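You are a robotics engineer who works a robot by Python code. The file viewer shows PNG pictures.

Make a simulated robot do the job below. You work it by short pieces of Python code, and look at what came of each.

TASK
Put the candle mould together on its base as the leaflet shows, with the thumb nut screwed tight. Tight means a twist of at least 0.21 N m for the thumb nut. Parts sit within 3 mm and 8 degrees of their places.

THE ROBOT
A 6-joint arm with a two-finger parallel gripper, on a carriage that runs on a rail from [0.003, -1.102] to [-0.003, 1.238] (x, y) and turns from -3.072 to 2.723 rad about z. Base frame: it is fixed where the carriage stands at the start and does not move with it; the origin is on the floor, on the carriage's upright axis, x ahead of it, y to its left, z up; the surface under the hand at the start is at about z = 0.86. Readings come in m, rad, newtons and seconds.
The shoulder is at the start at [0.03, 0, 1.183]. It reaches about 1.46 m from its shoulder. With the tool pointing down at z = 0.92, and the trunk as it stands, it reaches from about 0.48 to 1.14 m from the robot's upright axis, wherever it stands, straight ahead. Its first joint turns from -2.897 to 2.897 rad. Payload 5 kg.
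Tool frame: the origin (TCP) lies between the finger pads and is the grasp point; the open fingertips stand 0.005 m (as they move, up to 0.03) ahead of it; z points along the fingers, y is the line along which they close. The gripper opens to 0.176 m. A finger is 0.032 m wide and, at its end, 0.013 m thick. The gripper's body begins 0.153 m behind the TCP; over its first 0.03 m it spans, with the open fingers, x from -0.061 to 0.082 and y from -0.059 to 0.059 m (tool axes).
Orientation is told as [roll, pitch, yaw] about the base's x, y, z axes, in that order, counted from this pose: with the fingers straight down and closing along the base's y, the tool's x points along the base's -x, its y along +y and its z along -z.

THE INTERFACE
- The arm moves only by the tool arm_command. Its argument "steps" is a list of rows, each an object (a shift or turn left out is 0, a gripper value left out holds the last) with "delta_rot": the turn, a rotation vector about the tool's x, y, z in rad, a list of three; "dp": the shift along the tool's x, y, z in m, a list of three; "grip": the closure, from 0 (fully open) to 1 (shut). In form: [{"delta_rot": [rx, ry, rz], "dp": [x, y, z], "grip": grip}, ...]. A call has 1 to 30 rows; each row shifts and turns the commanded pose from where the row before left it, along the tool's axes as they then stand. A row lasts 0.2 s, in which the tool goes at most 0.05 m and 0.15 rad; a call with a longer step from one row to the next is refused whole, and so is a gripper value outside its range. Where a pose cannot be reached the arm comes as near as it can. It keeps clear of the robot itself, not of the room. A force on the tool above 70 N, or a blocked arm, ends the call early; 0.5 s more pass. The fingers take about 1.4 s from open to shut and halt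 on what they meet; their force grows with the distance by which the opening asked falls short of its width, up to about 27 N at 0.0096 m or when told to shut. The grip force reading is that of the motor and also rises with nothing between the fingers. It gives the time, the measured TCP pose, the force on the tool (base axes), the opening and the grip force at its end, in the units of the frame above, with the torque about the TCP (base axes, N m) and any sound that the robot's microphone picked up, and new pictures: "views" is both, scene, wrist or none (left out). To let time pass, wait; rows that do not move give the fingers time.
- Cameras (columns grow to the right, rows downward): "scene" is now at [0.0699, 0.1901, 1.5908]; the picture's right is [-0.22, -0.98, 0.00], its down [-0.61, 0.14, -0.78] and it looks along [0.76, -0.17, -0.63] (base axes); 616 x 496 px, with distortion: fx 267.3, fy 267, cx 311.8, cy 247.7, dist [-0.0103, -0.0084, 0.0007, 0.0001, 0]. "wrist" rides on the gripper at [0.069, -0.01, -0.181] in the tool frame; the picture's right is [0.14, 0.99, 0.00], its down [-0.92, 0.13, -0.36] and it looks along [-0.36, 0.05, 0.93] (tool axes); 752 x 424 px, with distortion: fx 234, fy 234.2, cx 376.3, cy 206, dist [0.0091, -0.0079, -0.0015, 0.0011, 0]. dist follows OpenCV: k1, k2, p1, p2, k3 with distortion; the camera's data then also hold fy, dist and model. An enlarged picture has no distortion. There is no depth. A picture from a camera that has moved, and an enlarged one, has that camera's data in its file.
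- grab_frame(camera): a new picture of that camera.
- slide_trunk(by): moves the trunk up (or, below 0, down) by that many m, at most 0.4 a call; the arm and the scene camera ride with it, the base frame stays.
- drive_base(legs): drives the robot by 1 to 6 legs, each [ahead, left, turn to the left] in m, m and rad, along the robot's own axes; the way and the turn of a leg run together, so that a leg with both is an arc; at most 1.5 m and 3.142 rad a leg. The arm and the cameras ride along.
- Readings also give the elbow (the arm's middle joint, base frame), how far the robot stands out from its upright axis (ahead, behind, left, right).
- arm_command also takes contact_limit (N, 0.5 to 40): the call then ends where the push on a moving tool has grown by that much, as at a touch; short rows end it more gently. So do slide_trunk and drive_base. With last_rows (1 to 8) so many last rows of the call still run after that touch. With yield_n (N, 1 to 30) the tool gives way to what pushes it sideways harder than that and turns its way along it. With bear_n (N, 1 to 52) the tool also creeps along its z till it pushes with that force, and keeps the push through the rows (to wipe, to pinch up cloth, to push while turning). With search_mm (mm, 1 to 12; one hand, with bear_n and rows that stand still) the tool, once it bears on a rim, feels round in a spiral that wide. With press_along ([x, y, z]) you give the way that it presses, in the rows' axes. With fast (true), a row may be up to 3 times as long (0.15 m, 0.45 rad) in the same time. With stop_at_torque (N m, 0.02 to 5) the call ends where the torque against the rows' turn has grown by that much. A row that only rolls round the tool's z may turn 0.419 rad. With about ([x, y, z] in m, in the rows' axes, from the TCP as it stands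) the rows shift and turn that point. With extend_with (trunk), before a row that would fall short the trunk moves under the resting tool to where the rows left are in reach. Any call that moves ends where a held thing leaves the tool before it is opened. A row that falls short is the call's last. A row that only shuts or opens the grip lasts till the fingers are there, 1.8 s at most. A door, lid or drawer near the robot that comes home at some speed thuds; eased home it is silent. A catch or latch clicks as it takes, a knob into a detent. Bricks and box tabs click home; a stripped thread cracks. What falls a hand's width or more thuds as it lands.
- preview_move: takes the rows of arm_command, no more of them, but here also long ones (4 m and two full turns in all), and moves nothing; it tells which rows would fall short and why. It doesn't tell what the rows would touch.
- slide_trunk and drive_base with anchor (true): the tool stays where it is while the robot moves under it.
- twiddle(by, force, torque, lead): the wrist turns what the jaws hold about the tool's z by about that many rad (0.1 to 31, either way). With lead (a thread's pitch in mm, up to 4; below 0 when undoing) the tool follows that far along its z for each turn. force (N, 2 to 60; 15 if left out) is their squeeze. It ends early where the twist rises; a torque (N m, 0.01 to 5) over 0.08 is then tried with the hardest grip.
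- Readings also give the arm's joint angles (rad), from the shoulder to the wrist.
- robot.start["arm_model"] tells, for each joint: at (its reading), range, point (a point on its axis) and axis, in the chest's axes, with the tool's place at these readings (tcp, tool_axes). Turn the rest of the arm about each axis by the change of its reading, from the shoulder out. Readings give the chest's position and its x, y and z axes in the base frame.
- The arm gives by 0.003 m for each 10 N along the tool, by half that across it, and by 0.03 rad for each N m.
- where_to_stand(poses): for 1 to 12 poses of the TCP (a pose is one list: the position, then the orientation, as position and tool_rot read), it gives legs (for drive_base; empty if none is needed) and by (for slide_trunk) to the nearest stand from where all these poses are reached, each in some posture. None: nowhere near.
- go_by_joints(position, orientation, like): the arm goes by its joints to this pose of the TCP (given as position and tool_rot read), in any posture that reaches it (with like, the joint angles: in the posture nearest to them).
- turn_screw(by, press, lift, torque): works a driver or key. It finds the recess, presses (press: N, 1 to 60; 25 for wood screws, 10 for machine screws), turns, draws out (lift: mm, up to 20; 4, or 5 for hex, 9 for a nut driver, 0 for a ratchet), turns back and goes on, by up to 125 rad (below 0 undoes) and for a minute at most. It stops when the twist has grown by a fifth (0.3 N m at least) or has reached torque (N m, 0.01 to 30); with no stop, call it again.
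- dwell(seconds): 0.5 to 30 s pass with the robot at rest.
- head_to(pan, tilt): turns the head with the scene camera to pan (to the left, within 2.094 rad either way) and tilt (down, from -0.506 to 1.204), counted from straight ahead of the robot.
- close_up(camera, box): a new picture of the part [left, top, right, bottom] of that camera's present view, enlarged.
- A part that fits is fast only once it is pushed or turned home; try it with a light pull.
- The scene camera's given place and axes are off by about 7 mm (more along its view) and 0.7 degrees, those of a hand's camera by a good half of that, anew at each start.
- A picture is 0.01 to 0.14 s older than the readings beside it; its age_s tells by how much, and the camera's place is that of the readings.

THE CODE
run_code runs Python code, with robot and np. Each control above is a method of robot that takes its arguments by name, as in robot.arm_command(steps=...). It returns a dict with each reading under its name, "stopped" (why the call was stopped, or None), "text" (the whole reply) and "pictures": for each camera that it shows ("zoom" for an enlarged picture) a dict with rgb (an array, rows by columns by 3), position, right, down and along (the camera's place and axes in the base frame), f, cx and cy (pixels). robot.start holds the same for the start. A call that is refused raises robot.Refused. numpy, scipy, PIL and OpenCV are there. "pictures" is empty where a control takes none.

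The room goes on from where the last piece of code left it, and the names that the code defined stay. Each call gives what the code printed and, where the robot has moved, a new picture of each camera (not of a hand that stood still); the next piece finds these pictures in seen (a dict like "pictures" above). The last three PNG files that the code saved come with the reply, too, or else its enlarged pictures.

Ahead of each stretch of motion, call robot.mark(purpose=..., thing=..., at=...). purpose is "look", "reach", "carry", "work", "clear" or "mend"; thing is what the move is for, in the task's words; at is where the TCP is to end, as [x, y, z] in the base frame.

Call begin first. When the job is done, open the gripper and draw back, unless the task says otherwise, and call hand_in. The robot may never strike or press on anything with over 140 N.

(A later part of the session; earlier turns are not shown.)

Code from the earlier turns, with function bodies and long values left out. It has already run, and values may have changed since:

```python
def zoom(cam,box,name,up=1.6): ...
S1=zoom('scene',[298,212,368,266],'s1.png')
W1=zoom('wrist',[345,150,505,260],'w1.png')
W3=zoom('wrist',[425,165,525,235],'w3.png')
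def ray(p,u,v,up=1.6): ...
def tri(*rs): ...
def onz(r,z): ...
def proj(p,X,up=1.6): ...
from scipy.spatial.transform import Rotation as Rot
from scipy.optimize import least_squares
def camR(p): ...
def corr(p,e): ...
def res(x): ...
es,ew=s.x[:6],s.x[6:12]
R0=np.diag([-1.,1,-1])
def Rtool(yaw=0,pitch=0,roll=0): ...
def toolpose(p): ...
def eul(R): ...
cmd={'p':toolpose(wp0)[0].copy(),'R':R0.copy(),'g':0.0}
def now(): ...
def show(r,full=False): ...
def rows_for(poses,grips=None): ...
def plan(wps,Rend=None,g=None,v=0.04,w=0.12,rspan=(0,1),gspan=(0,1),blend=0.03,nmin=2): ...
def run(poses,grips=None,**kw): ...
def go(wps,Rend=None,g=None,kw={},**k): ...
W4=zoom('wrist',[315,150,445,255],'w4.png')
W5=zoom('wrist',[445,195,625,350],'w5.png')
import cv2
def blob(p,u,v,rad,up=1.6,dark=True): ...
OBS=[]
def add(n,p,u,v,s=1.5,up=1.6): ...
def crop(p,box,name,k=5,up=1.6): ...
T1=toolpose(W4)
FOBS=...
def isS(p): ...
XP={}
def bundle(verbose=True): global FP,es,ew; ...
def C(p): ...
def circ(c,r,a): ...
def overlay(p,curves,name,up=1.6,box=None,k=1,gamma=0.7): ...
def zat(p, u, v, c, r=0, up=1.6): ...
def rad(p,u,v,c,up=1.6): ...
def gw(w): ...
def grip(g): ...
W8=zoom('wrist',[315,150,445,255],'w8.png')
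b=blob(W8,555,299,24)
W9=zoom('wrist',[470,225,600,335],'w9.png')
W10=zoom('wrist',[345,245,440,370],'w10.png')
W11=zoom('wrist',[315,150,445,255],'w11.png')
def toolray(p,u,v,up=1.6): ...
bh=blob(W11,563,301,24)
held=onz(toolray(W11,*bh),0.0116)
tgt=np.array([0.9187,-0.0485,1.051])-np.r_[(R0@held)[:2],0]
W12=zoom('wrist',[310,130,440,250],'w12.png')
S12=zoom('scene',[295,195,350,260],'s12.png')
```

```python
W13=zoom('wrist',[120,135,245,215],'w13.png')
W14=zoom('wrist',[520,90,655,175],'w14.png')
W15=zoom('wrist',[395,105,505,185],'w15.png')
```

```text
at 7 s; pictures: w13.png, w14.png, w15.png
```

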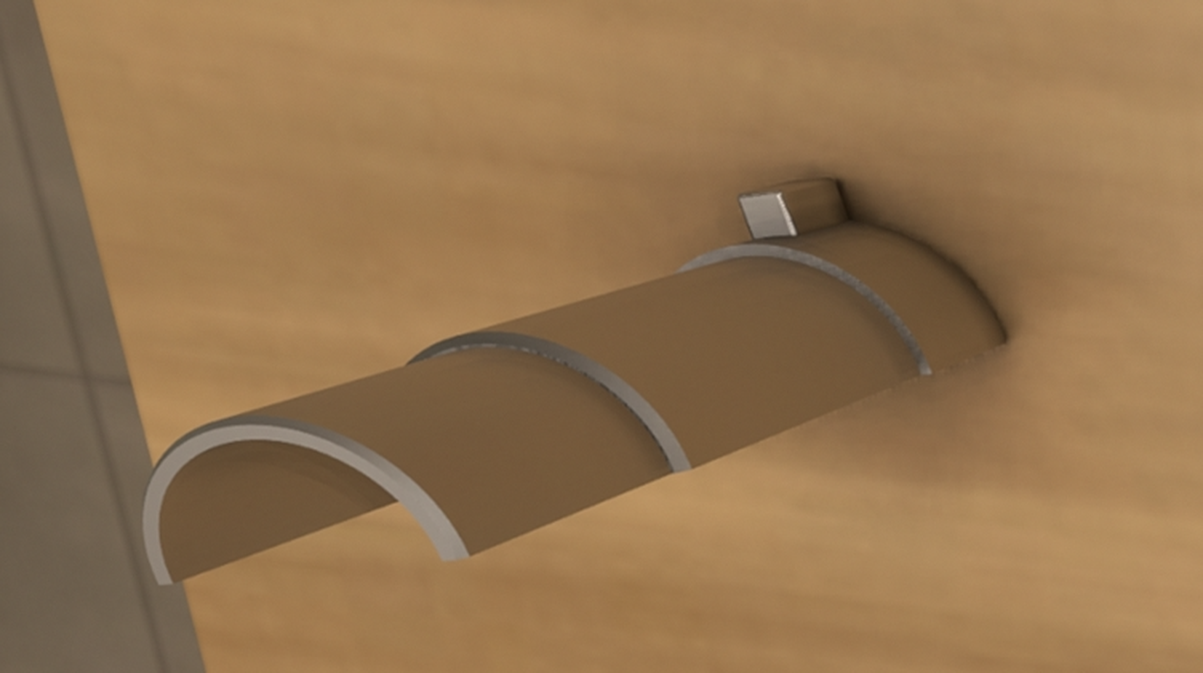

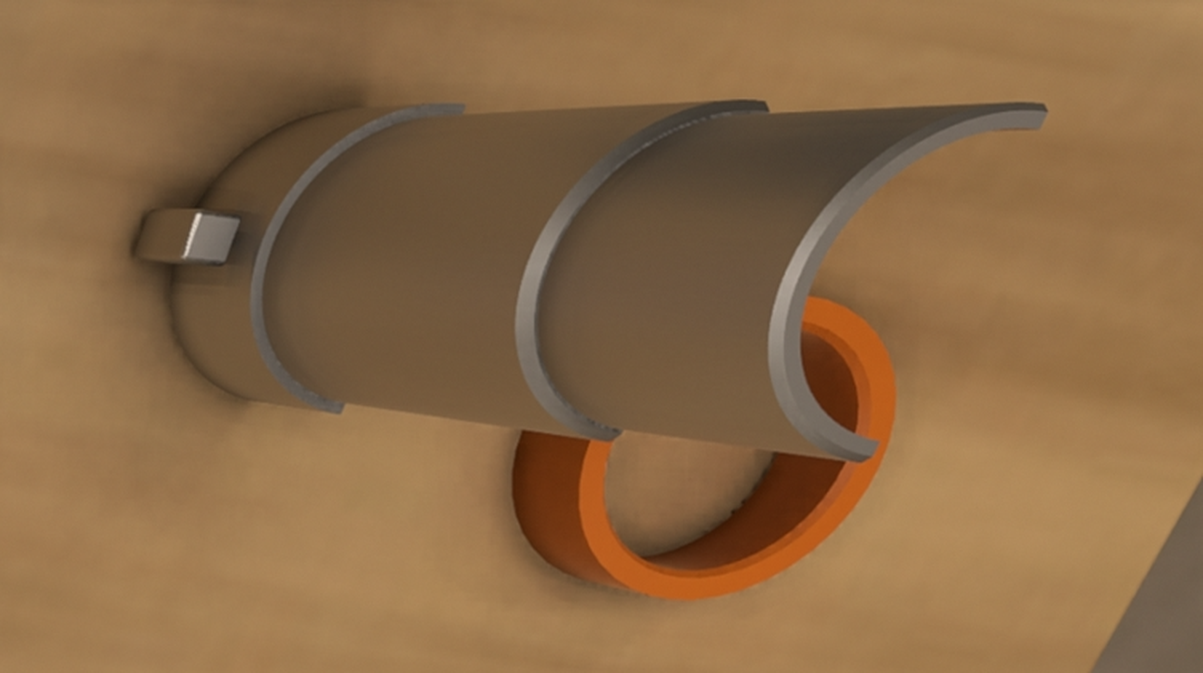

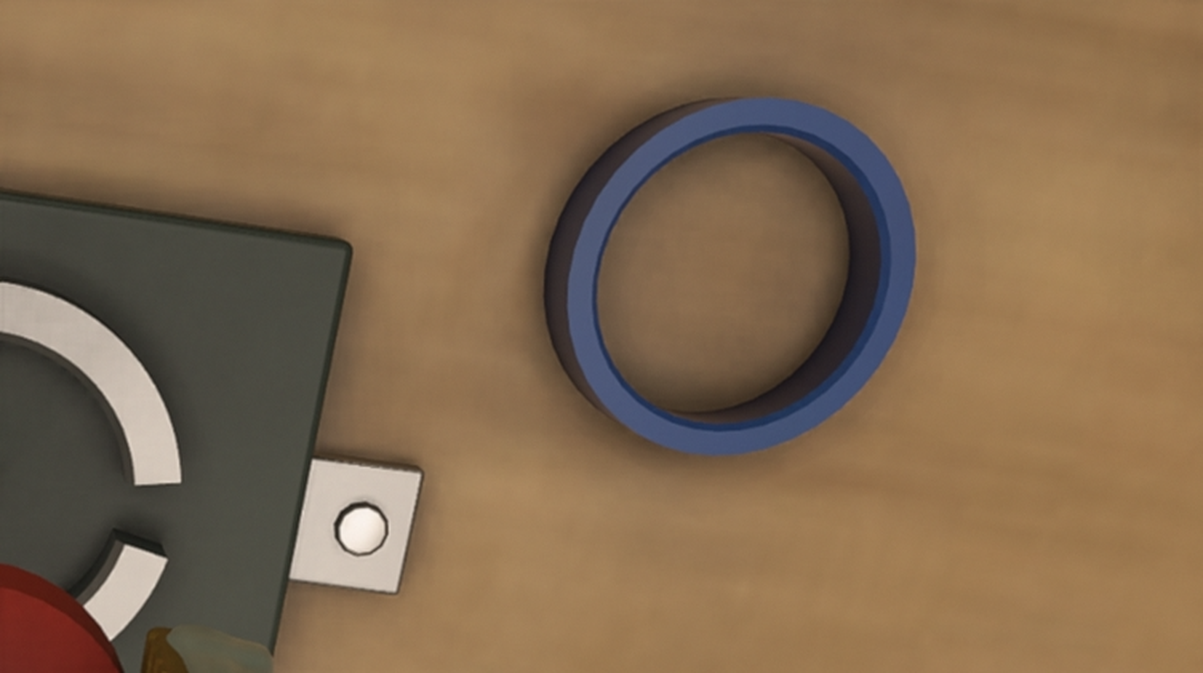

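```python
add('nut hole',W10,*blob(W10,561,135,18),0.8); add('cap hole',W10,598,565,2)
add('screwL',W9,794,390,2); add('corner nearL',W9,857,153,3); add('rod base',W9,410,364,2)
add('nut hole',W12,*blob(W12,132,104,13),0.8); add('screwR',W12,342.5,143,1); add('screwL',W12,861.5,214.5,1); add('rod base',W12,604.5,182,1.5)
add('screwL',W15,362,529.5,1.5); add('corner nearL',W15,351,246,3)
for n,L in {'slot Ln':[(S1,212,484),(W9,669,399),(W12,742,183),(W15,181,483),(W5,489.5,240)],'slot Lf':[(S1,202,457),(W9,635,465),(W12,732,233),(W15,167,558),(W5,474,280)],
 'slot Rn':[(S1,440,451),(W12,473,147),(W3,473,369),(W1,824,326)],'slot Rf':[(S1,426,425),(W12,468,197),(W3,457,418),(W1,815,358)]}.items():
    for a in L: add(n,*a,1.5)
add('shellA key',W13,768,216,3); add('shellA tipL',W13,452,560,5); add('shellA tipR',W13,166,584,4)
add('shellB key',W14,213,238,3); add('shellB tip near',W14,1044,119,4); add('shellB tip far',W14,874,448,4); add('sB step near',W14,464,105,3); add('sB step far',W14,341,413,3)
add('held red',W12,595.5,375.5,1); add('held red',S12,*blob(S12,484,209,8),0.7)
Sref=S1
def stn(p): return tuple(np.round(p['position'],4))
DP={}
def corr2(p,e,d=None):
    q=dict(p)
    if isS(p):
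        for k in('position','right','down','along'): q[k]=Sref[k]
    q=corr(q,e)
    if d is not None:
        P=toolpose(p)[0]; Q=Rot.from_rotvec(d[3:]).as_matrix()
        q['position']=P+d[:3]+Q@(q['position']-P)
        for k in('right','down','along'): q[k]=Q@q[k]
    return q
def C(p): return corr2(p,es) if isS(p) else corr2(p,ew,DP.get(stn(p)))
def tp(p):
    P,R=toolpose(p); d=DP.get(stn(p),np.zeros(6)); return P+d[:3],Rot.from_rotvec(d[3:]).as_matrix()@R
def toolray(p,u,v,up=1.6):
    P,R=tp(p); o,d=ray(C(p),u,v,up); return R.T@(o-P),R.T@d
def bundle(verbose=True):
    global es,ew,FP
    names=sorted({o[0] for o in OBS if len({stn(q[1]) for q in OBS if q[0]==o[0]})>1})
    sts=sorted({stn(o[1]) for o in OBS if not isS(o[1])}); ns=len(sts)
    X0=np.array([XP[n] if n in XP else tri(*[ray(C(o[1]),o[2],o[3],o[5]) for o in OBS if o[0]==n])[0] for n in names])
    fn=['tip','hub1','hub2']
    def res(x,det=False):
        e1,e2=x[:6],x[6:12]; F=dict(zip(fn,x[12:21].reshape(3,3))); D=dict(zip(sts,x[21:21+6*ns].reshape(-1,6))); X=dict(zip(names,x[21+6*ns:].reshape(-1,3))); r=[]; CC={}
        def cp(p):
            if id(p) not in CC: CC[id(p)]=corr2(p,e1) if isS(p) else corr2(p,e2,D[stn(p)])
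            return CC[id(p)]
        for n,p,u,v,s,up in OBS:
            if n in X:
                d=proj(cp(p),X[n],up)[0]-[u,v]; r+=list(d/s)
                if det and np.abs(d/s).max()>1.5: print('  res',n,u,v,d)
        d4=D[stn(W4)]; P4=T1[0]+d4[:3]; R4=Rot.from_rotvec(d4[3:]).as_matrix()@T1[1]
        for n,sx,sy,p,u,v,s in FOBS:
            d=proj(cp(p),P4+R4@(F[n]*[sx,sy,1]))[0]-[u,v]; r+=list(d/s)
        r+=list(e1[:3]/0.005)+list(e1[3:]/0.008)+list(e2[:3]/0.003)+list(e2[3:]/0.005)
        for d in D.values(): r+=list(d[:3]/.0006)+list(d[3:]/.0015)
        g=X.get
        r+=[(g('corner nearR')[2]-g('corner nearL')[2])/.0005,(g('corner nearR')[2]-g('corner farR')[2])/.0005,(g('shellA tipL')[2]-g('shellB tip far')[2])/.0005,(g('shellA key')[2]-g('shellB key')[2])/.0005,(g('screwL')[2]-g('screwR')[2])/.0002,(g('corner nearR')[2]-0.8737)/.002]
        r+=[(g('slot Ln')[2]-g(k)[2])/.0002 for k in('slot Lf','slot Rn','slot Rf')]
        r+=list((g('rod top')-g('rod base'))[:2]/.0001)+list((g('rod top')-(g('screwL')+g('screwR'))/2)[:2]/.0003)+[(F['tip'][0]-.016)/.001,(F['tip'][1]-.0296)/.001]
        return np.array(r)
    s=least_squares(res,np.r_[es,ew,FP.ravel(),np.ravel([DP.get(k,np.zeros(6)) for k in sts]),X0.ravel()],loss='soft_l1',x_scale=1e-3,max_nfev=25)
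    es,ew=s.x[:6],s.x[6:12]; FP=s.x[12:21].reshape(3,3); DP.update(zip(sts,s.x[21:21+6*ns].reshape(-1,6)))
    XP.update(zip(names,s.x[21+6*ns:].reshape(-1,3)))
    if verbose:
        res(s.x,True); print('cost',s.cost,'\nes',es,'\new',ew,'\nF',FP)
        for k in sts: print(k,DP[k])
        for n in names: print(n,XP[n])
bundle()
print('disc - rod',XP['held red']-XP['rod top'],'in tool',tp(W12)[1].T@(XP['held red']-tp(W12)[0]), tp(W12)[0],eul(tp(W12)[1]))
```

```text
cost 23.874989410373274 
es [-0.0002 -0.001  -0.0018 -0.0141  0.011   0.0058] 
ew [ 0.0023  0.0017  0.0021  0.0017  0.0019 -0.0026] 
F [[ 0.0161  0.0301  0.0254]
 [ 0.0176  0.0475 -0.0199]
 [ 0.018   0.0483 -0.0705]]
(np.float64(0.7482), np.float64(-0.3134), np.float64(1.4065)) [-0.0004  0.0002 -0.0002 -0.0001  0.0005  0.0006]
(np.float64(0.7728), np.float64(-0.2043), np.float64(1.0743)) [ 0.0006 -0.0009  0.0006  0.0001 -0.0001 -0.0004]
(np.float64(0.7729), np.float64(-0.2086), np.float64(1.1515)) [-0.0001 -0.0003 -0.0004 -0.0005 -0.0002  0.0006]
(np.float64(0.8498), np.float64(-0.0592), np.float64(1.2331)) [ 0.0007  0.      0.0001 -0.     -0.0006 -0.0007]
(np.float64(0.8518), np.float64(-0.0596), np.float64(1.2328)) [-0.0009  0.0011 -0.      0.0003  0.0008  0.0001]
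blue [0.8649 0.0767 0.8792]
cap hole [ 1.0294 -0.1484  0.8766]
corner farR [ 0.9684 -0.1077  0.8739]
corner nearL [0.8696 0.0097 0.8738]
corner nearR [ 0.8696 -0.109   0.8739]
held red [ 0.9181 -0.0494  1.0403]
nut hole [ 0.9154 -0.1745  0.881 ]
red hole [ 0.8408 -0.197   0.8818]
rod base [ 0.9189 -0.0492  0.8761]
rod top [ 0.9189 -0.0492  1.015 ]
sB step far [0.8526 0.1986 0.8876]
sB step near [0.8014 0.199  0.8874]
screwL [0.9183 0.0226 0.8716]
screwR [ 0.9193 -0.121   0.8716]
shellA key [ 0.9528 -0.3087  0.8791]
shellA tipL [ 0.9769 -0.2822  0.9831]
shellA tipR [ 0.9865 -0.3223  0.9826]
shellB key [0.8268 0.1697 0.8792]
shellB tip far [0.8472 0.1989 0.9831]
shellB tip near [0.8065 0.1992 0.9829]
slot Lf [ 0.9255 -0.014   0.8872]
slot Ln [ 0.9119 -0.0138  0.8871]
slot Rf [ 0.9259 -0.0843  0.8871]
slot Rn [ 0.9127 -0.0844  0.8871]
disc - rod [-0.0008 -0.0002  0.0253] in tool [ 0.0019 -0.0001  0.0114] [ 0.9199 -0.0493  1.0518] [-0.0047  0.0006  0.0008]
at 7 s; pictures: none, as the robot has not moved
```

```python
def shift(pa,pb,box,up=1.6,m=25):
    x0,y0,x1,y1=[int(a/up) for a in box]
    A=pa['rgb'].astype(np.float32); B=pb['rgb'].astype(np.float32)
    X0,Y0=max(x0-m,0),max(y0-m,0)
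    Rr=cv2.matchTemplate(B[Y0:y1+m,X0:x1+m],A[y0:y1,x0:x1],cv2.TM_CCOEFF_NORMED)
    j,i=np.unravel_index(Rr.argmax(),Rr.shape)
    f=lambda a,b,c:0.5*(a-c)/(a-2*b+c)
    return np.array([i+f(*Rr[j,i-1:i+2])+X0-x0,j+f(*Rr[j-1:j+2,i])+Y0-y0])*up,float(Rr.max())
def zq(cam,box): return robot.close_up(camera=cam,box=box)['pictures']['zoom']
a=zq('wrist',[310,130,440,250]); b=zq('scene',[295,195,350,260])
print(shift(W12,a,(300,40,900,230)),shift(S12,b,(440,190,545,290)),shift(S12,b,(360,520,600,690)))
robot.mark(purpose='carry',thing='red disc',at=[0.9215,-0.0482,0.917])
p=cmd['p']+[0.0008,0.0002,0]
r=go([p+[0,0,-0.002],p+[0,0,-0.028]],v=0.004,blend=0.001,kw=dict(contact_limit=4))
W16=zoom('wrist',[310,130,440,250],'w16.png')
S16=zoom('scene',[295,195,350,260],'s16.png')
```

```text
(array([-0.1588, -0.726 ]), 0.9916817545890808) (array([ 0.0326, -0.0078]), 0.9994838237762451) (array([-0.0028, -0.0039]), 0.9995220303535461)
t 9.1 stopped stopped in row 8: the force on the tool changed by as much as was asked; the commanded pose now lies on the row's line, as far along as the tool got | read [0.9213, -0.0486, 1.03] [-0.005, -0.001, 0.001] | cam [ 0.9208 -0.0485  1.0308] [-0.0049 -0.0009 -0.0015] | cmd [ 0.9208 -0.0485  1.0308] [-0.0049 -0.0009 -0.0015]
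   F [0.8, -3.2, -0.4] T [-0.06, 0.03, 0.03] w 0.0359 gf 21.5
   > joints allow a turn about the tool's z of: [2.967, -2.967]
   > stopped in row 8: the force on the tool changed by as much as was asked; the commanded pose now lies on the row's line, as far along as the tool got
at 9 s; pictures: scene, wrist, w16.png, s16.png
```

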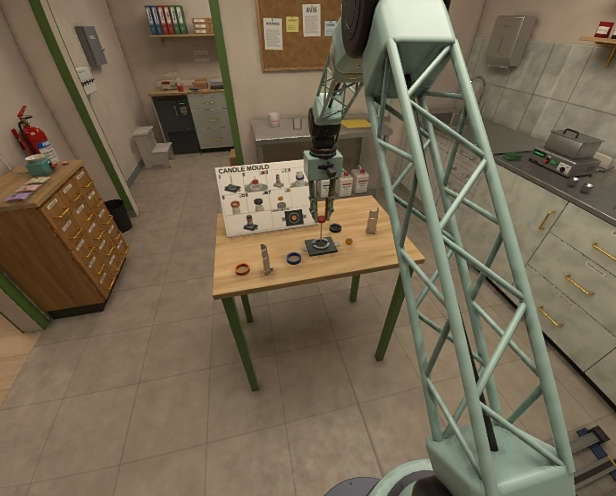

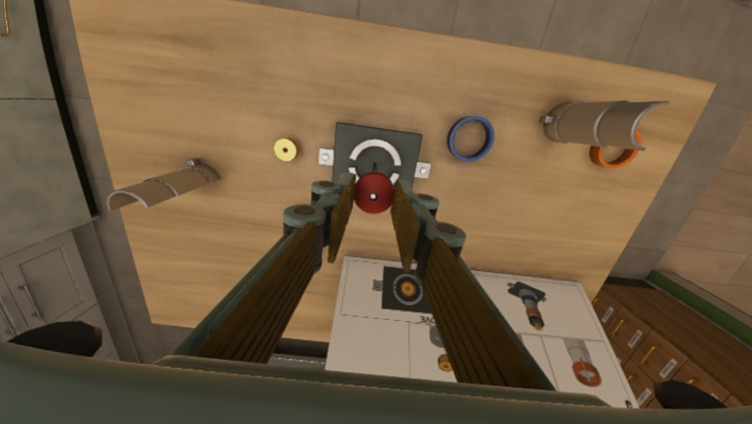

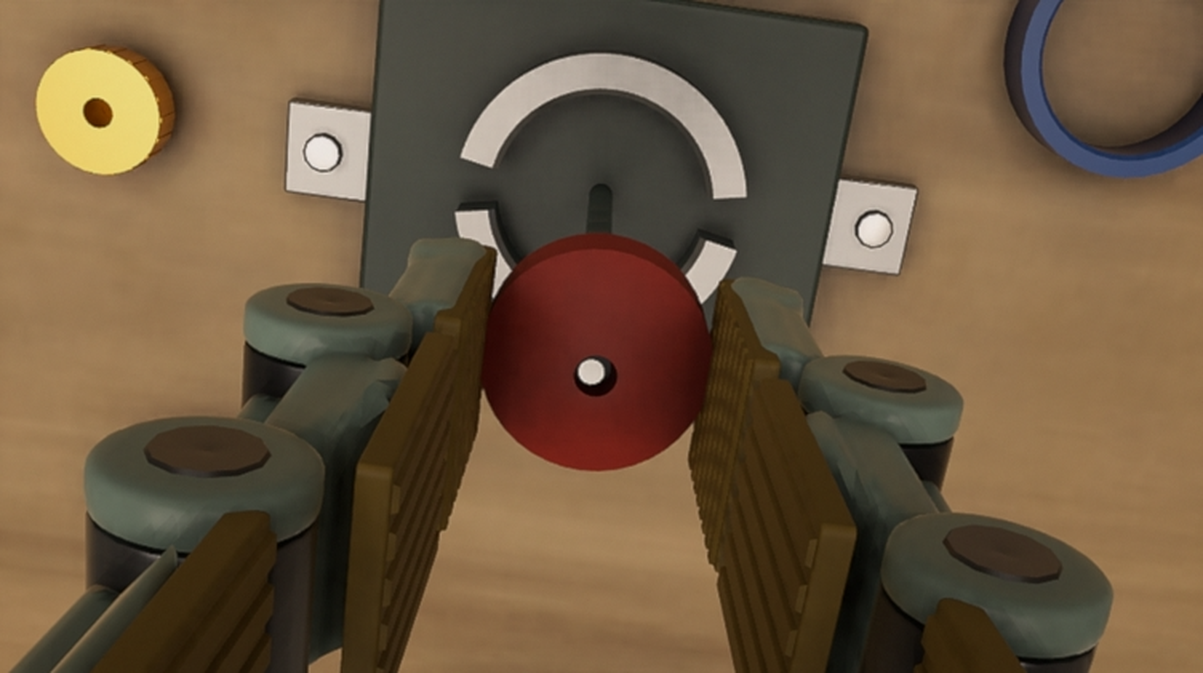

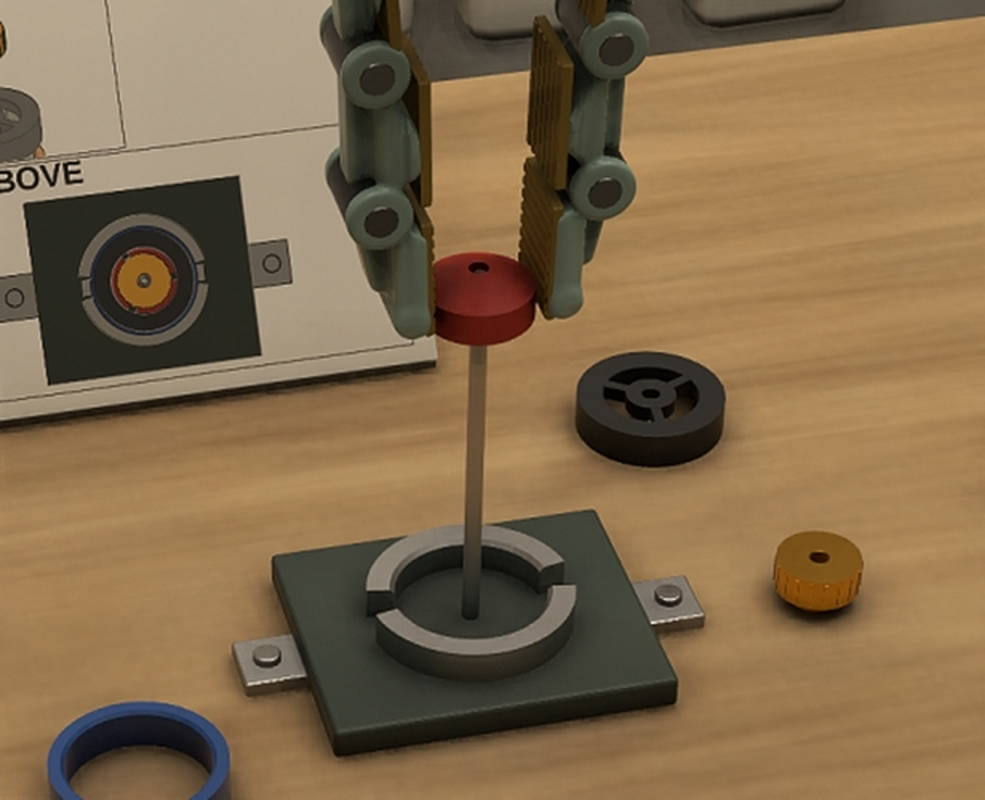

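```python
cmd['R']=R0.copy(); cmd['p']=np.array([0.9215,-0.0482,1.0302])
def run(poses,grips=None,**kw):
    for i in range(0,len(poses),30):
        ps=poses[i:i+30]; gs=None if grips is None else grips[i:i+30]
        start=(cmd['p'].copy(),cmd['R'].copy())
        r=robot.arm_command(steps=rows_for(ps,gs),**kw)
        if gs is not None and gs[-1] is not None: cmd['g']=gs[-1]
        if r['stopped']:
            P=(now()[0]+np.array(r['position']))/2; al=[start]+list(ps); best=None
            for (a,Ra),(b,Rb) in zip(al[:-1],al[1:]):
                t=np.clip((P-a)@(b-a)/max((b-a)@(b-a),1e-12),0,1); q=a+t*(b-a); d=np.linalg.norm(q-P)
                if best is None or d<best[0]: best=(d,q,Rot.from_rotvec(t*Rot.from_matrix(Rb@Ra.T).as_rotvec()).as_matrix()@Ra)
            cmd['p'],cmd['R']=best[1],best[2]; break
        cmd['p'],cmd['R']=ps[-1][0].copy(),ps[-1][1].copy()
        if 'bear_n' in kw: cmd['p'][2]=(now()[0][2]+r['position'][2])/2
    show(r); return r
robot.mark(purpose='carry',thing='red disc',at=[0.9212,-0.0492,0.917])
r=go([[0.9212,-0.0492,1.025],[0.9212,-0.0492,0.917]],v=0.015,blend=0.002)
W17=zoom('wrist',[310,130,440,250],'w17.png')
S17=zoom('scene',[295,215,350,262],'s17.png')
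```

```text
t 11.4 stopped None | read [0.9202, -0.05, 0.9171] [-0.002, -0.001, 0.001] | cam [ 0.9209 -0.0485  0.9173] [-0.0021 -0.0014 -0.0005] | cmd [ 0.9212 -0.0492  0.917 ] [0. 0. 0.]
   F [-0.3, 0.3, 0.7] T [0.03, -0.04, -0.02] w 0.0359 gf 21.1
   > joints allow a turn about the tool's z of: [2.967, -2.967]
at 11 s; pictures: scene, wrist, w17.png, s17.png
```

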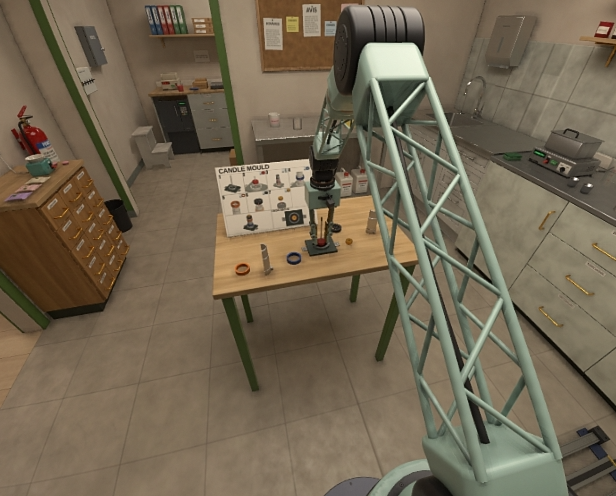

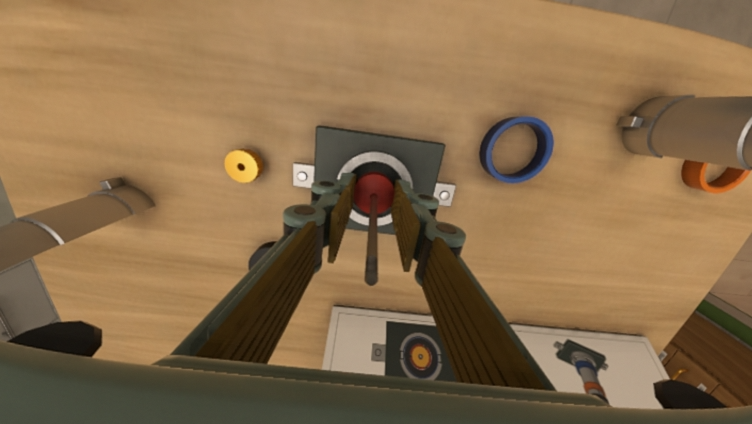

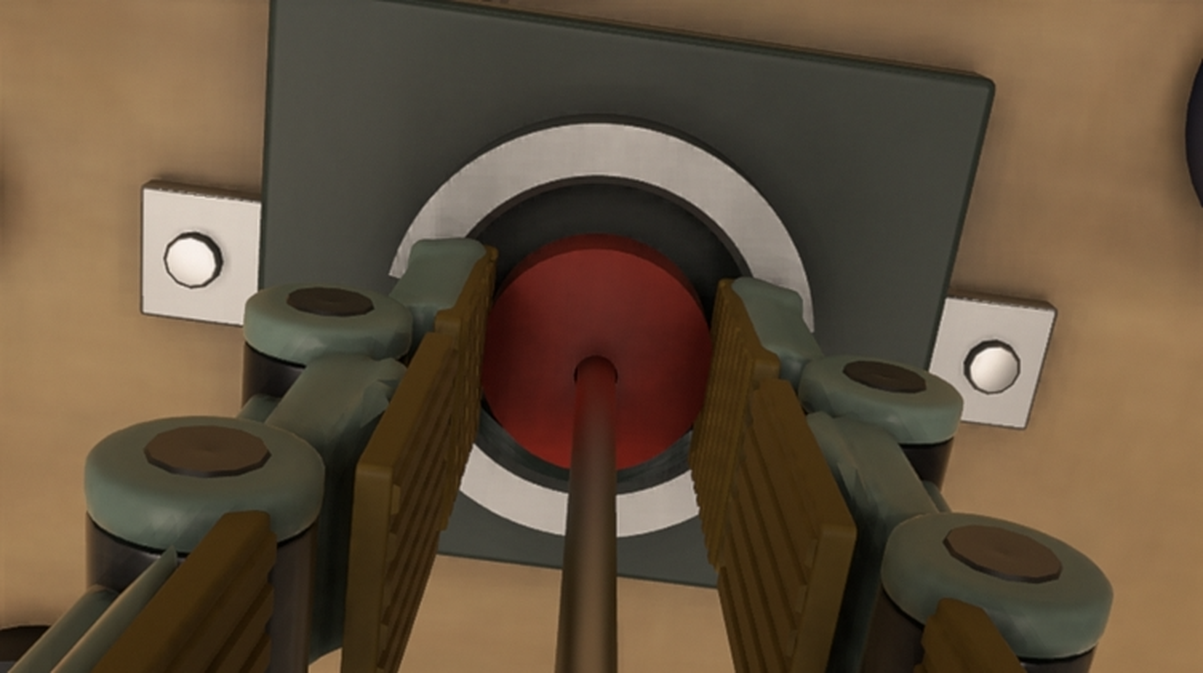

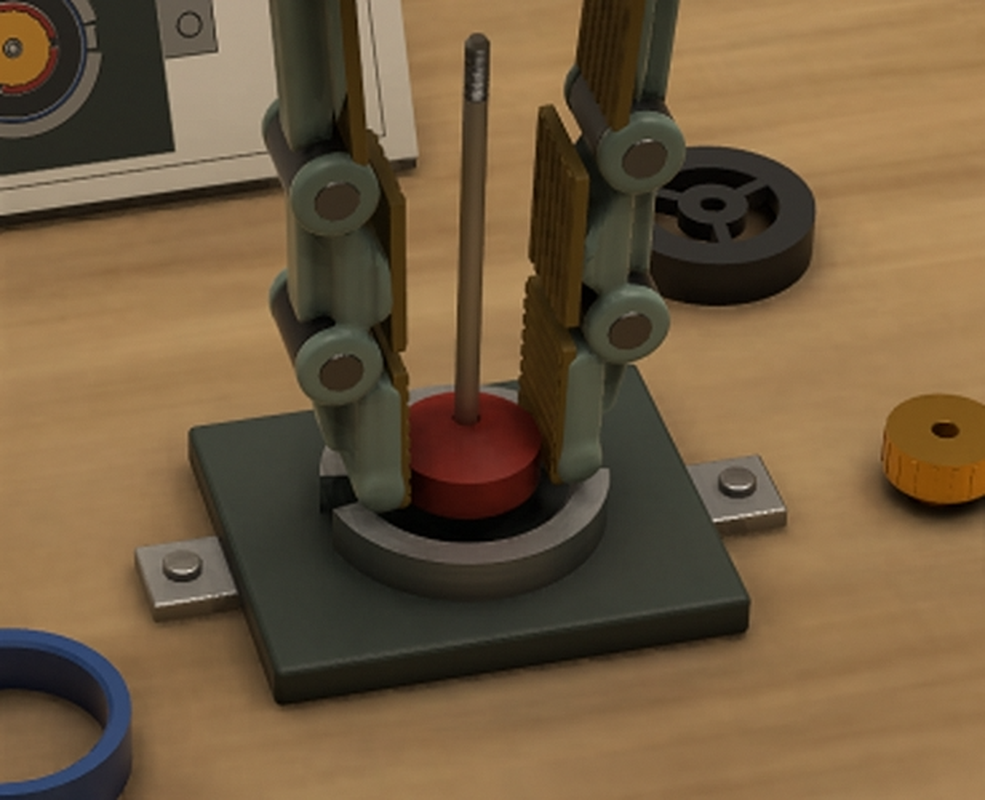

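```python
add('screwR',W17,192,261,1.5); add('screwL',W17,993,368,1.5); add('corner nearL',W17,993,84,3)
add('screwR',W16,322,152.5,1); add('screwL',W16,874,229.5,1); add('nut hole',W16,*blob(W16,98,113,14),0.8); add('rod top',W16,591.5,371.5,1); add('rod base',W16,600,194,1.5)
for n,a in {'slot Ln':(747,197),'slot Lf':(737,250),'slot Rn':(460,157),'slot Rf':(455,211)}.items(): add(n,W16,*a,1.5)
robot.mark(purpose='carry',thing='red disc',at=[0.9212,-0.0492,0.9145])
r=go([[0.9212,-0.0492,0.9145]],v=0.003)
robot.mark(purpose='clear',thing='red disc',at=[0.9212,-0.0492,0.9145])
r=grip(gw(0.058))
yawA=np.radians(13.0); RA=Rtool(yawA); cA=np.array([0.9817,-0.3023])
gA=np.r_[cA+RA[:2,0]*0.006,1.025]; print(gA)
robot.mark(purpose='reach',thing='first shell half',at=[float(gA[0]),float(gA[1]),0.989])
r=go([[0.9212,-0.0492,1.07],[gA[0],gA[1],1.06],gA],Rend=RA,g=gw(0.062),rspan=(0.35,0.9),blend=0.04)
W18=zoom('wrist',[310,130,440,250],'w18.png')
S18=zoom('scene',[345,185,400,245],'s18.png')
S19=zoom('scene',[295,215,350,262],'s19.png')
```

```text
t 12.0 stopped None | read [0.9214, -0.0503, 0.9147] [-0.004, -0.001, 0.001] | cam [ 0.9205 -0.0491  0.9148] [-0.003  -0.0022 -0.0013] | cmd [ 0.9212 -0.0492  0.9145] [0. 0. 0.]
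   F [0.8, -0.8, -0.2] T [0.01, 0.0, -0.01] w 0.0359 gf 21.6
   > joints allow a turn about the tool's z of: [2.967, -2.967]
t 12.8 stopped None | read [0.9215, -0.0503, 0.9142] [-0.004, -0.001, 0.001] | cam [ 0.9206 -0.049   0.9143] [-0.003  -0.0022 -0.0013] | cmd [ 0.9212 -0.0492  0.9145] [0. 0. 0.]
   F [-0.7, -0.6, 0.4] T [-0.01, -0.02, -0.02] w 0.0584 gf 0.1
   > mean force: [0.22, -0.05, 0.22]
   > joints allow a turn about the tool's z of: [2.967, -2.967]
[ 0.9759 -0.3036  1.025 ]
t 16.1 stopped None | read [0.9736, -0.3059, 1.0233] [-0.002, 0.001, 0.226] | cam [ 0.9748 -0.3045  1.0229] [-0.0017  0.0014  0.2257] | cmd [ 0.9759 -0.3036  1.025 ] [0.     0.     0.2269]
   F [0.2, 0.0, 0.1] T [0.0, 0.07, -0.01] w 0.0624 gf 0.0
   > joints allow a turn about the tool's z of: [3.491, -2.443]
at 16 s; pictures: scene, wrist, w18.png, s18.png, s19.png
```

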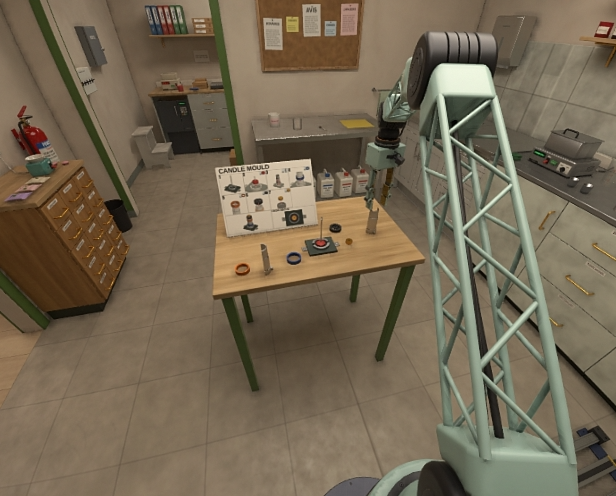

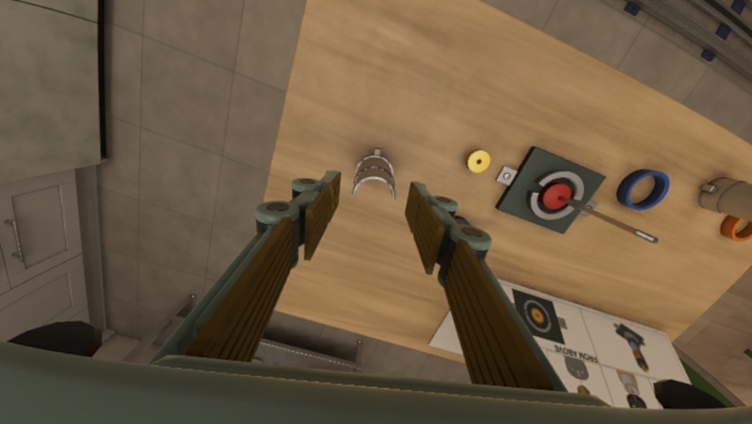

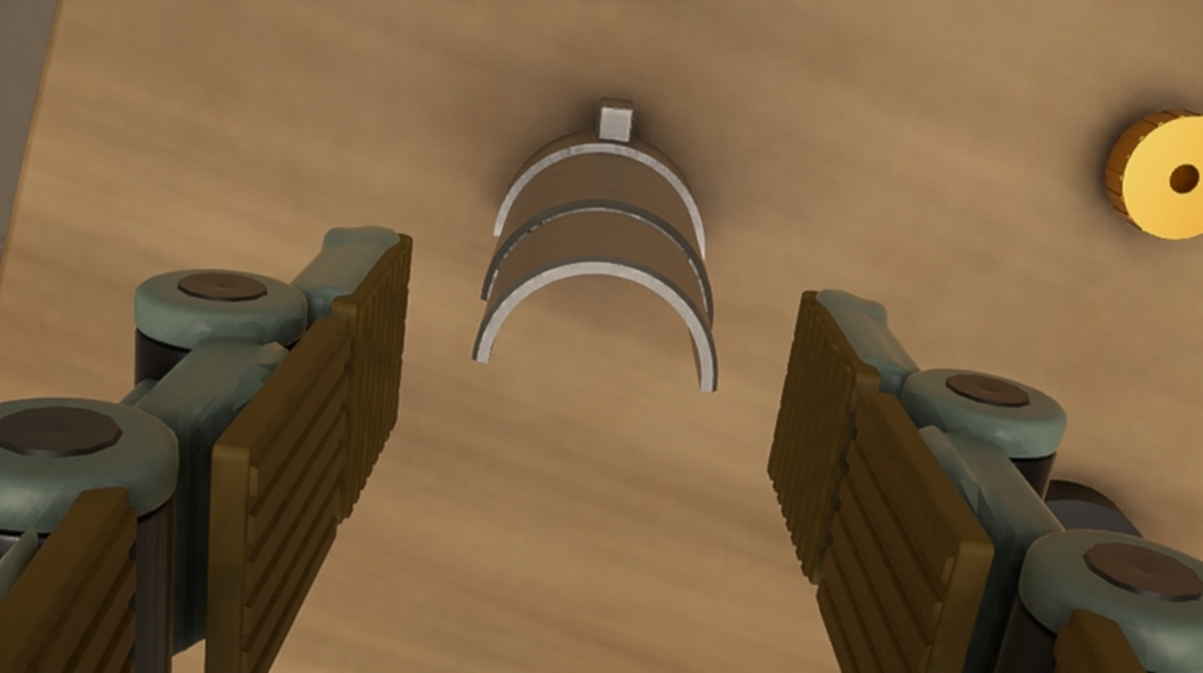

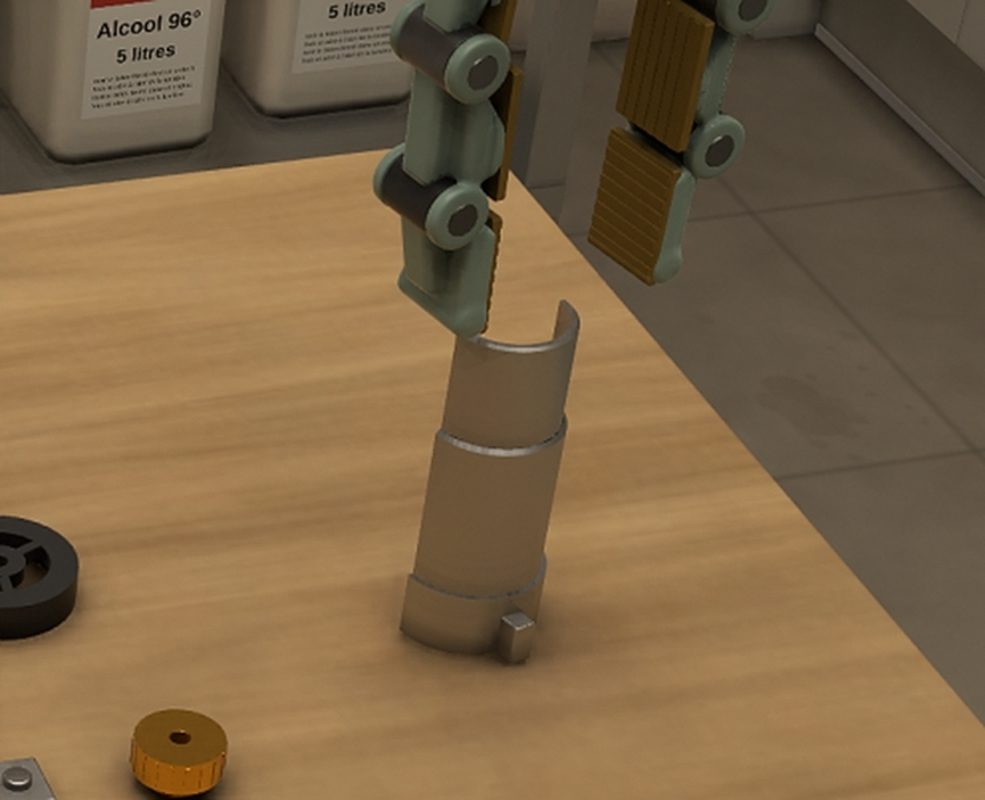

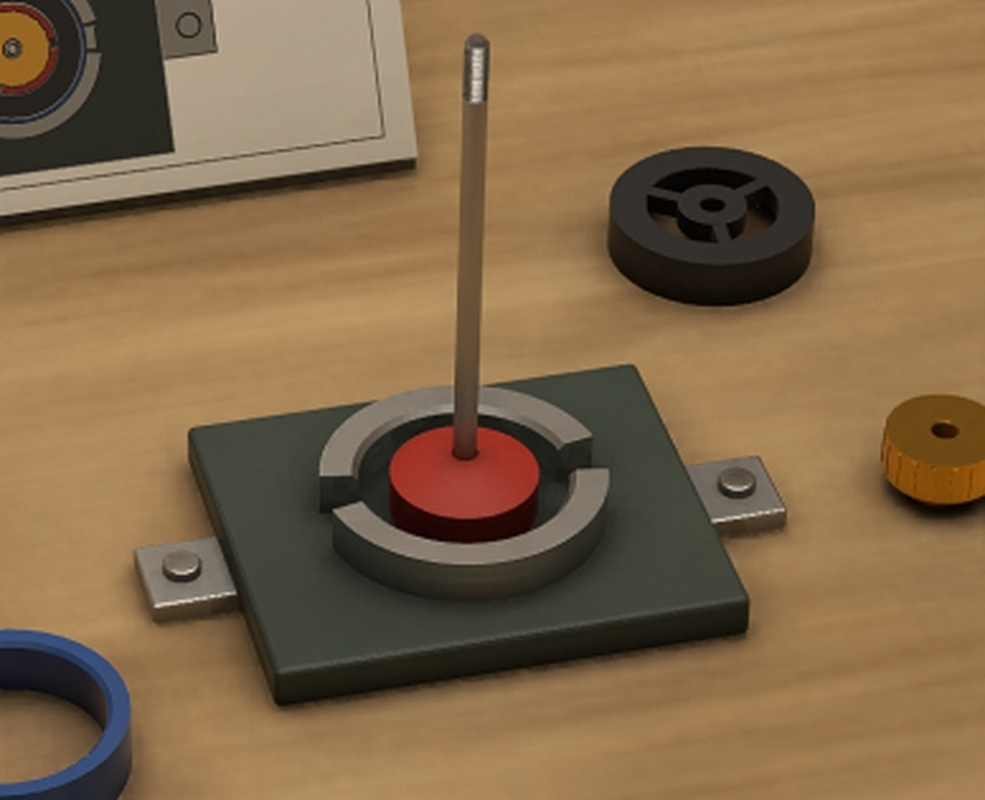

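```python
W19=zoom('wrist',[485,140,670,255],'w19.png')
add('shellA key',W18,616,124,2); add('shellA tipL',W18,707,391,2); add('shellA tipR',W18,482,361.5,2); add('nut hole',W18,*blob(W18,1184,179,14),1)
bundle(False)
P,R=tp(W18); print(P,eul(R))
for n in('shellA tipL','shellA tipR','shellA key'): print(n,XP[n],R.T@(XP[n]-P))
zt=(R.T@(XP['shellA tipL']-P))[2]
for uv,z in [((472,358),zt+.001),((488,362),zt),((717,390),zt+.001),((700,391),zt),((493,235),zt+.0955),((480,298),zt+.036),((600,124),zt+.104),((633,126),zt+.104)]: print(uv,onz(toolray(W18,*uv),z))
for n in ('screwR','rod top','slot Rn','slot Ln','corner nearR'): print(n,proj(C(W19),XP[n]))
```

```text
[ 0.9746 -0.3046  1.0229] [-0.0017  0.0015  0.2256]
shellA tipL [ 0.9775 -0.2823  0.9831] [-0.0079  0.0211  0.0398]
shellA tipR [ 0.9866 -0.3216  0.9832] [-0.008  -0.0192  0.0397]
shellA key [ 0.9535 -0.3086  0.8791] [0.0212 0.0011 0.1438]
(472, 358) [-0.008  -0.0209  0.0408]
(488, 362) [-0.008  -0.018   0.0398]
(717, 390) [-0.0078  0.0229  0.0408]
(700, 391) [-0.0081  0.0198  0.0398]
(493, 235) [-0.0083 -0.0249  0.1353]
(480, 298) [-0.0071 -0.0228  0.0758]
(600, 124) [ 0.0205 -0.0027  0.1438]
(633, 126) [0.0211 0.0053 0.1438]
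screwR [[190.363  210.9894]]
rod top [[1065.518   593.7723]]
slot Rn [[371.2706 255.1628]]
slot Ln [[615.8993 353.04  ]]
corner nearR [[354.7304  38.6898]]
at 16 s; pictures: w19.png
```

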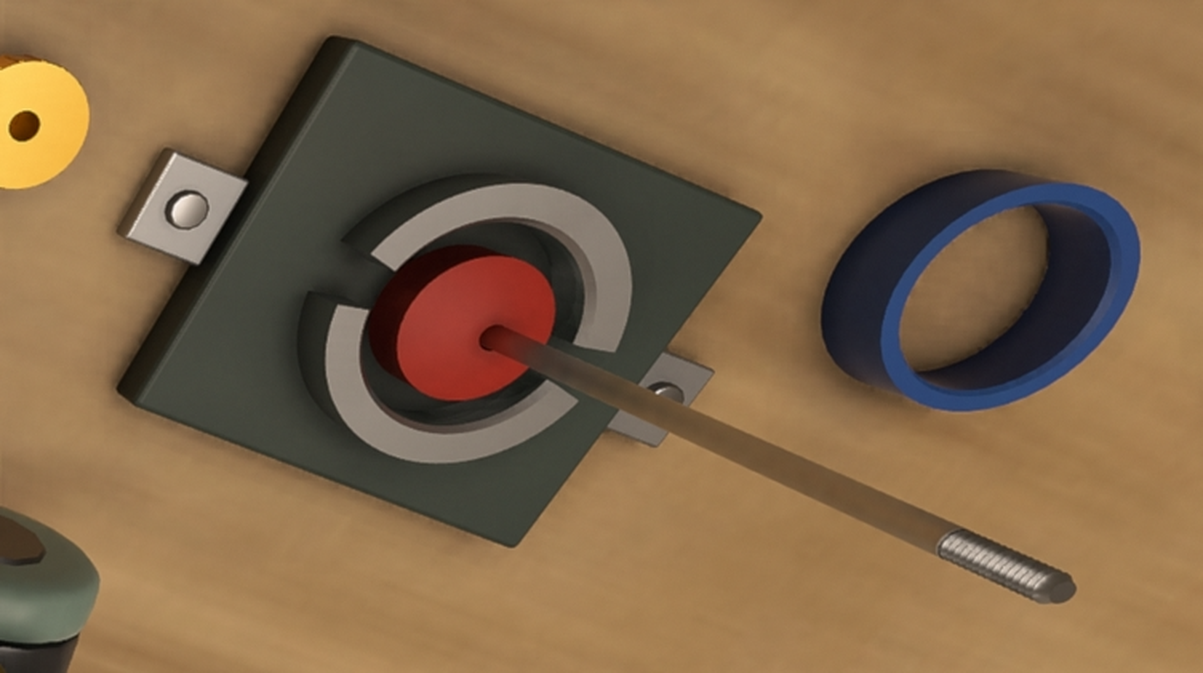

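```python
add('screwR',W19,188,210,1.5); add('rod top',W19,1063,591,2); add('slot Rn',W19,371,255,1.5); add('slot Rf',W19,338,305,1.5); add('slot Ln',W19,615,352,1.5); add('slot Lf',W19,579,402,1.5); add('corner nearL',W19,761,215,3)
t=cmd['p']+RA[:,1]*0.0007-RA[:,0]*0.0005; t[2]=0.990
robot.mark(purpose='reach',thing='first shell half',at=[float(a) for a in t])
r=go([t],v=0.015,g=gw(0.056))
a=zq('wrist',[310,130,440,250])
r=grip(gw(0.034))
W20=zoom('wrist',[310,130,440,250],'w20.png')
S20=zoom('scene',[345,185,400,245],'s20.png')
```

```text
t 17.6 stopped None | read [0.9768, -0.3041, 0.9876] [-0.002, 0.003, 0.226] | cam [ 0.9774 -0.3012  0.9893] [-0.0005  0.0031  0.2243] | cmd [ 0.9762 -0.3029  0.99  ] [0.     0.     0.2269]
   F [0.3, -0.7, 0.6] T [0.01, -0.01, -0.01] w 0.0604 gf 0.2
   > joints allow a turn about the tool's z of: [3.491, -2.443]
t 18.2 stopped None | read [0.9768, -0.3041, 0.9872] [-0.001, 0.003, 0.226] | cam [ 0.9775 -0.3012  0.989 ] [0.0001 0.0035 0.2243] | cmd [ 0.9762 -0.3029  0.99  ] [0.     0.     0.2269]
   F [-0.7, -0.6, 0.4] T [0.04, 0.02, -0.03] w 0.0441 gf 24.4
   > mean force: [0.18, -0.28, -0.07]
   > joints allow a turn about the tool's z of: [3.491, -2.443]
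at 18 s; pictures: scene, wrist, w20.png, s20.png
```

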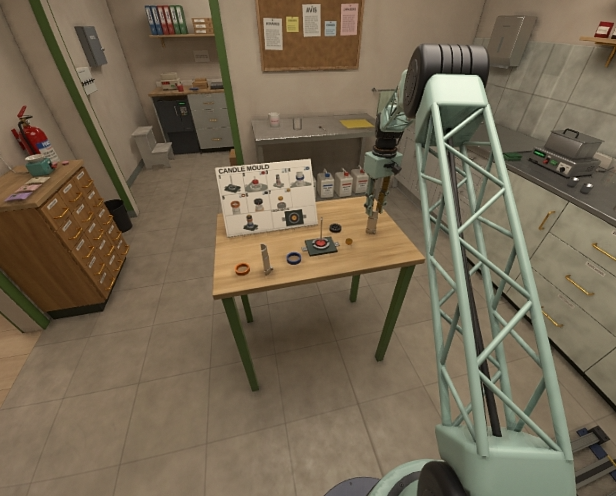

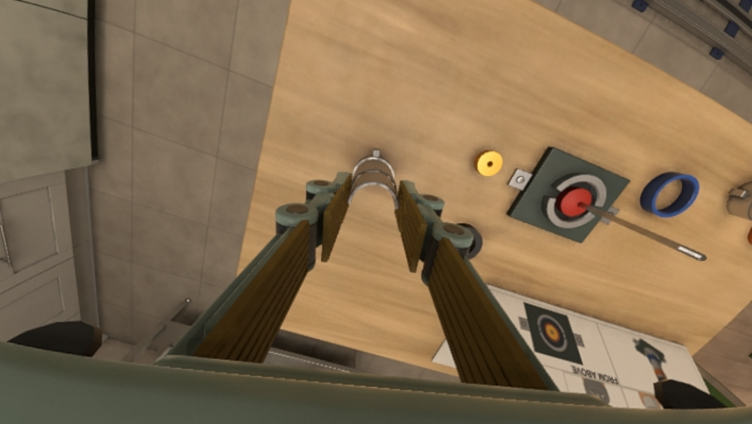

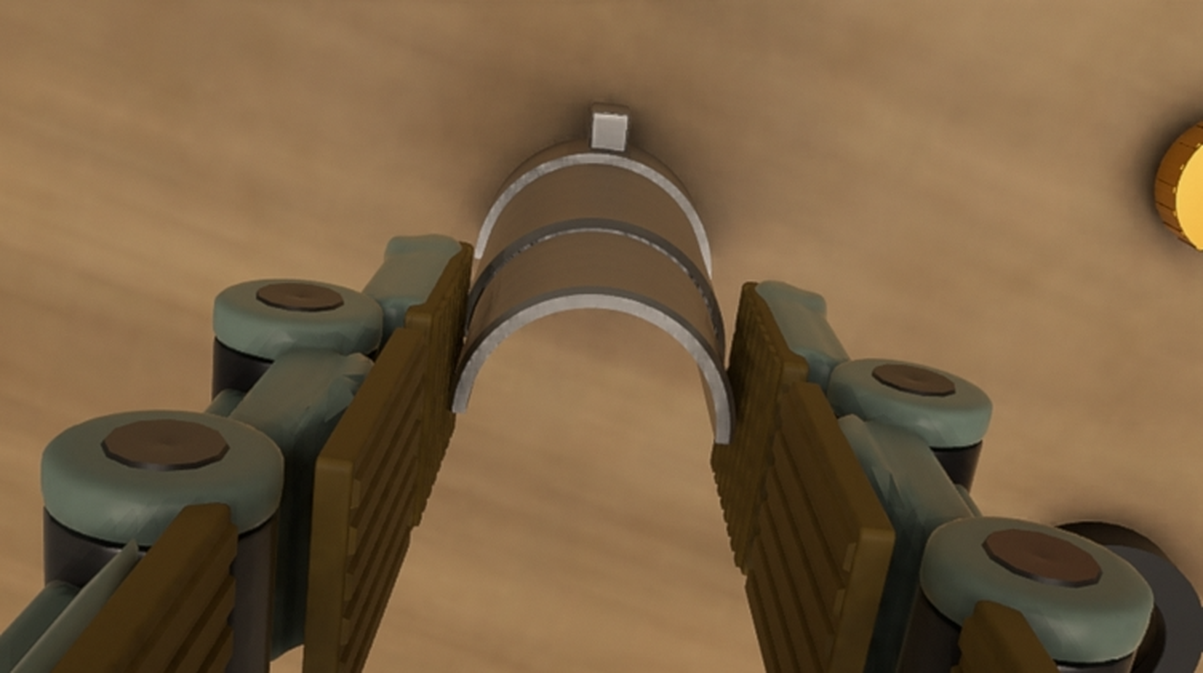

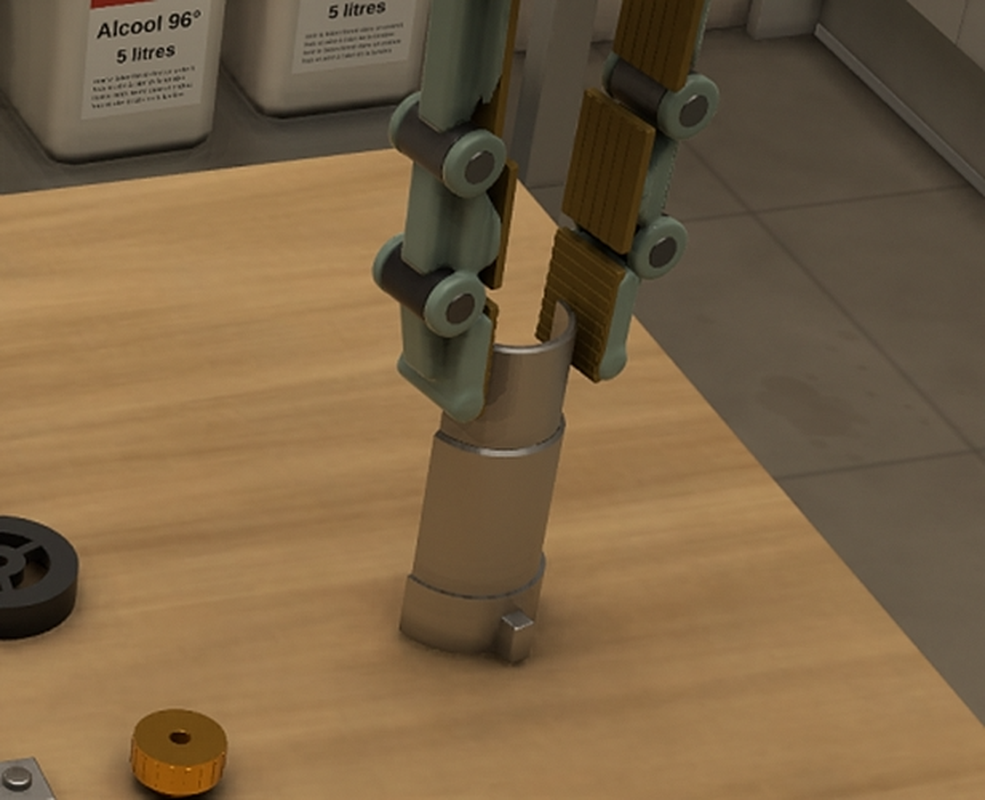

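```python
zt=0.0055
tA=[onz(toolray(W20,*uv),zt) for uv in[(460,412),(723,443)]]; kA=onz(toolray(W20,609,132),zt+.104); print(tA,kA)
hA=(tA[0]+tA[1])/2; print(hA,np.degrees(np.arctan2(*(kA-hA)[[1,0]])))
ROD=XP['rod top'][:2].copy(); print(ROD)
R1=Rtool(np.radians(90.4))
t=np.r_[ROD-(R1@hA)[:2]+[0,-0.0005],0.893+0.125]; print(t)
robot.mark(purpose='carry',thing='first shell half',at=[float(t[0]),float(t[1]),1.001])
p=cmd['p']
r=go([[p[0],p[1],1.04],[t[0],t[1]-0.08,1.04],[t[0],t[1],1.035],t],Rend=R1,rspan=(0.08,0.75),v=0.03,blend=0.035)
W21=zoom('wrist',[310,130,440,250],'w21.png')
S21=zoom('scene',[295,195,350,260],'s21.png')
```

```text
[array([-0.0047, -0.0197,  0.0055]), array([-0.0041,  0.0204,  0.0055])] [ 0.024  -0.001   0.1095]
[-0.0044  0.0003  0.0055] -2.8150844625965274
[ 0.9194 -0.049 ]
[ 0.9197 -0.0538  1.018 ]
t 22.5 stopped None | read [0.9189, -0.0548, 1.0166] [-0.001, -0.001, 1.572] | cam [ 0.919  -0.0549  1.0158] [-0.001  -0.0025  1.5743] | cmd [ 0.9197 -0.0538  1.018 ] [0.     0.     1.5778]
   F [-0.4, -0.2, -1.5] T [0.06, -0.03, -0.03] w 0.0441 gf 25.0
   > joints allow a turn about the tool's z of: [4.538, -1.222]
at 22 s; pictures: scene, wrist, w21.png, s21.png
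```

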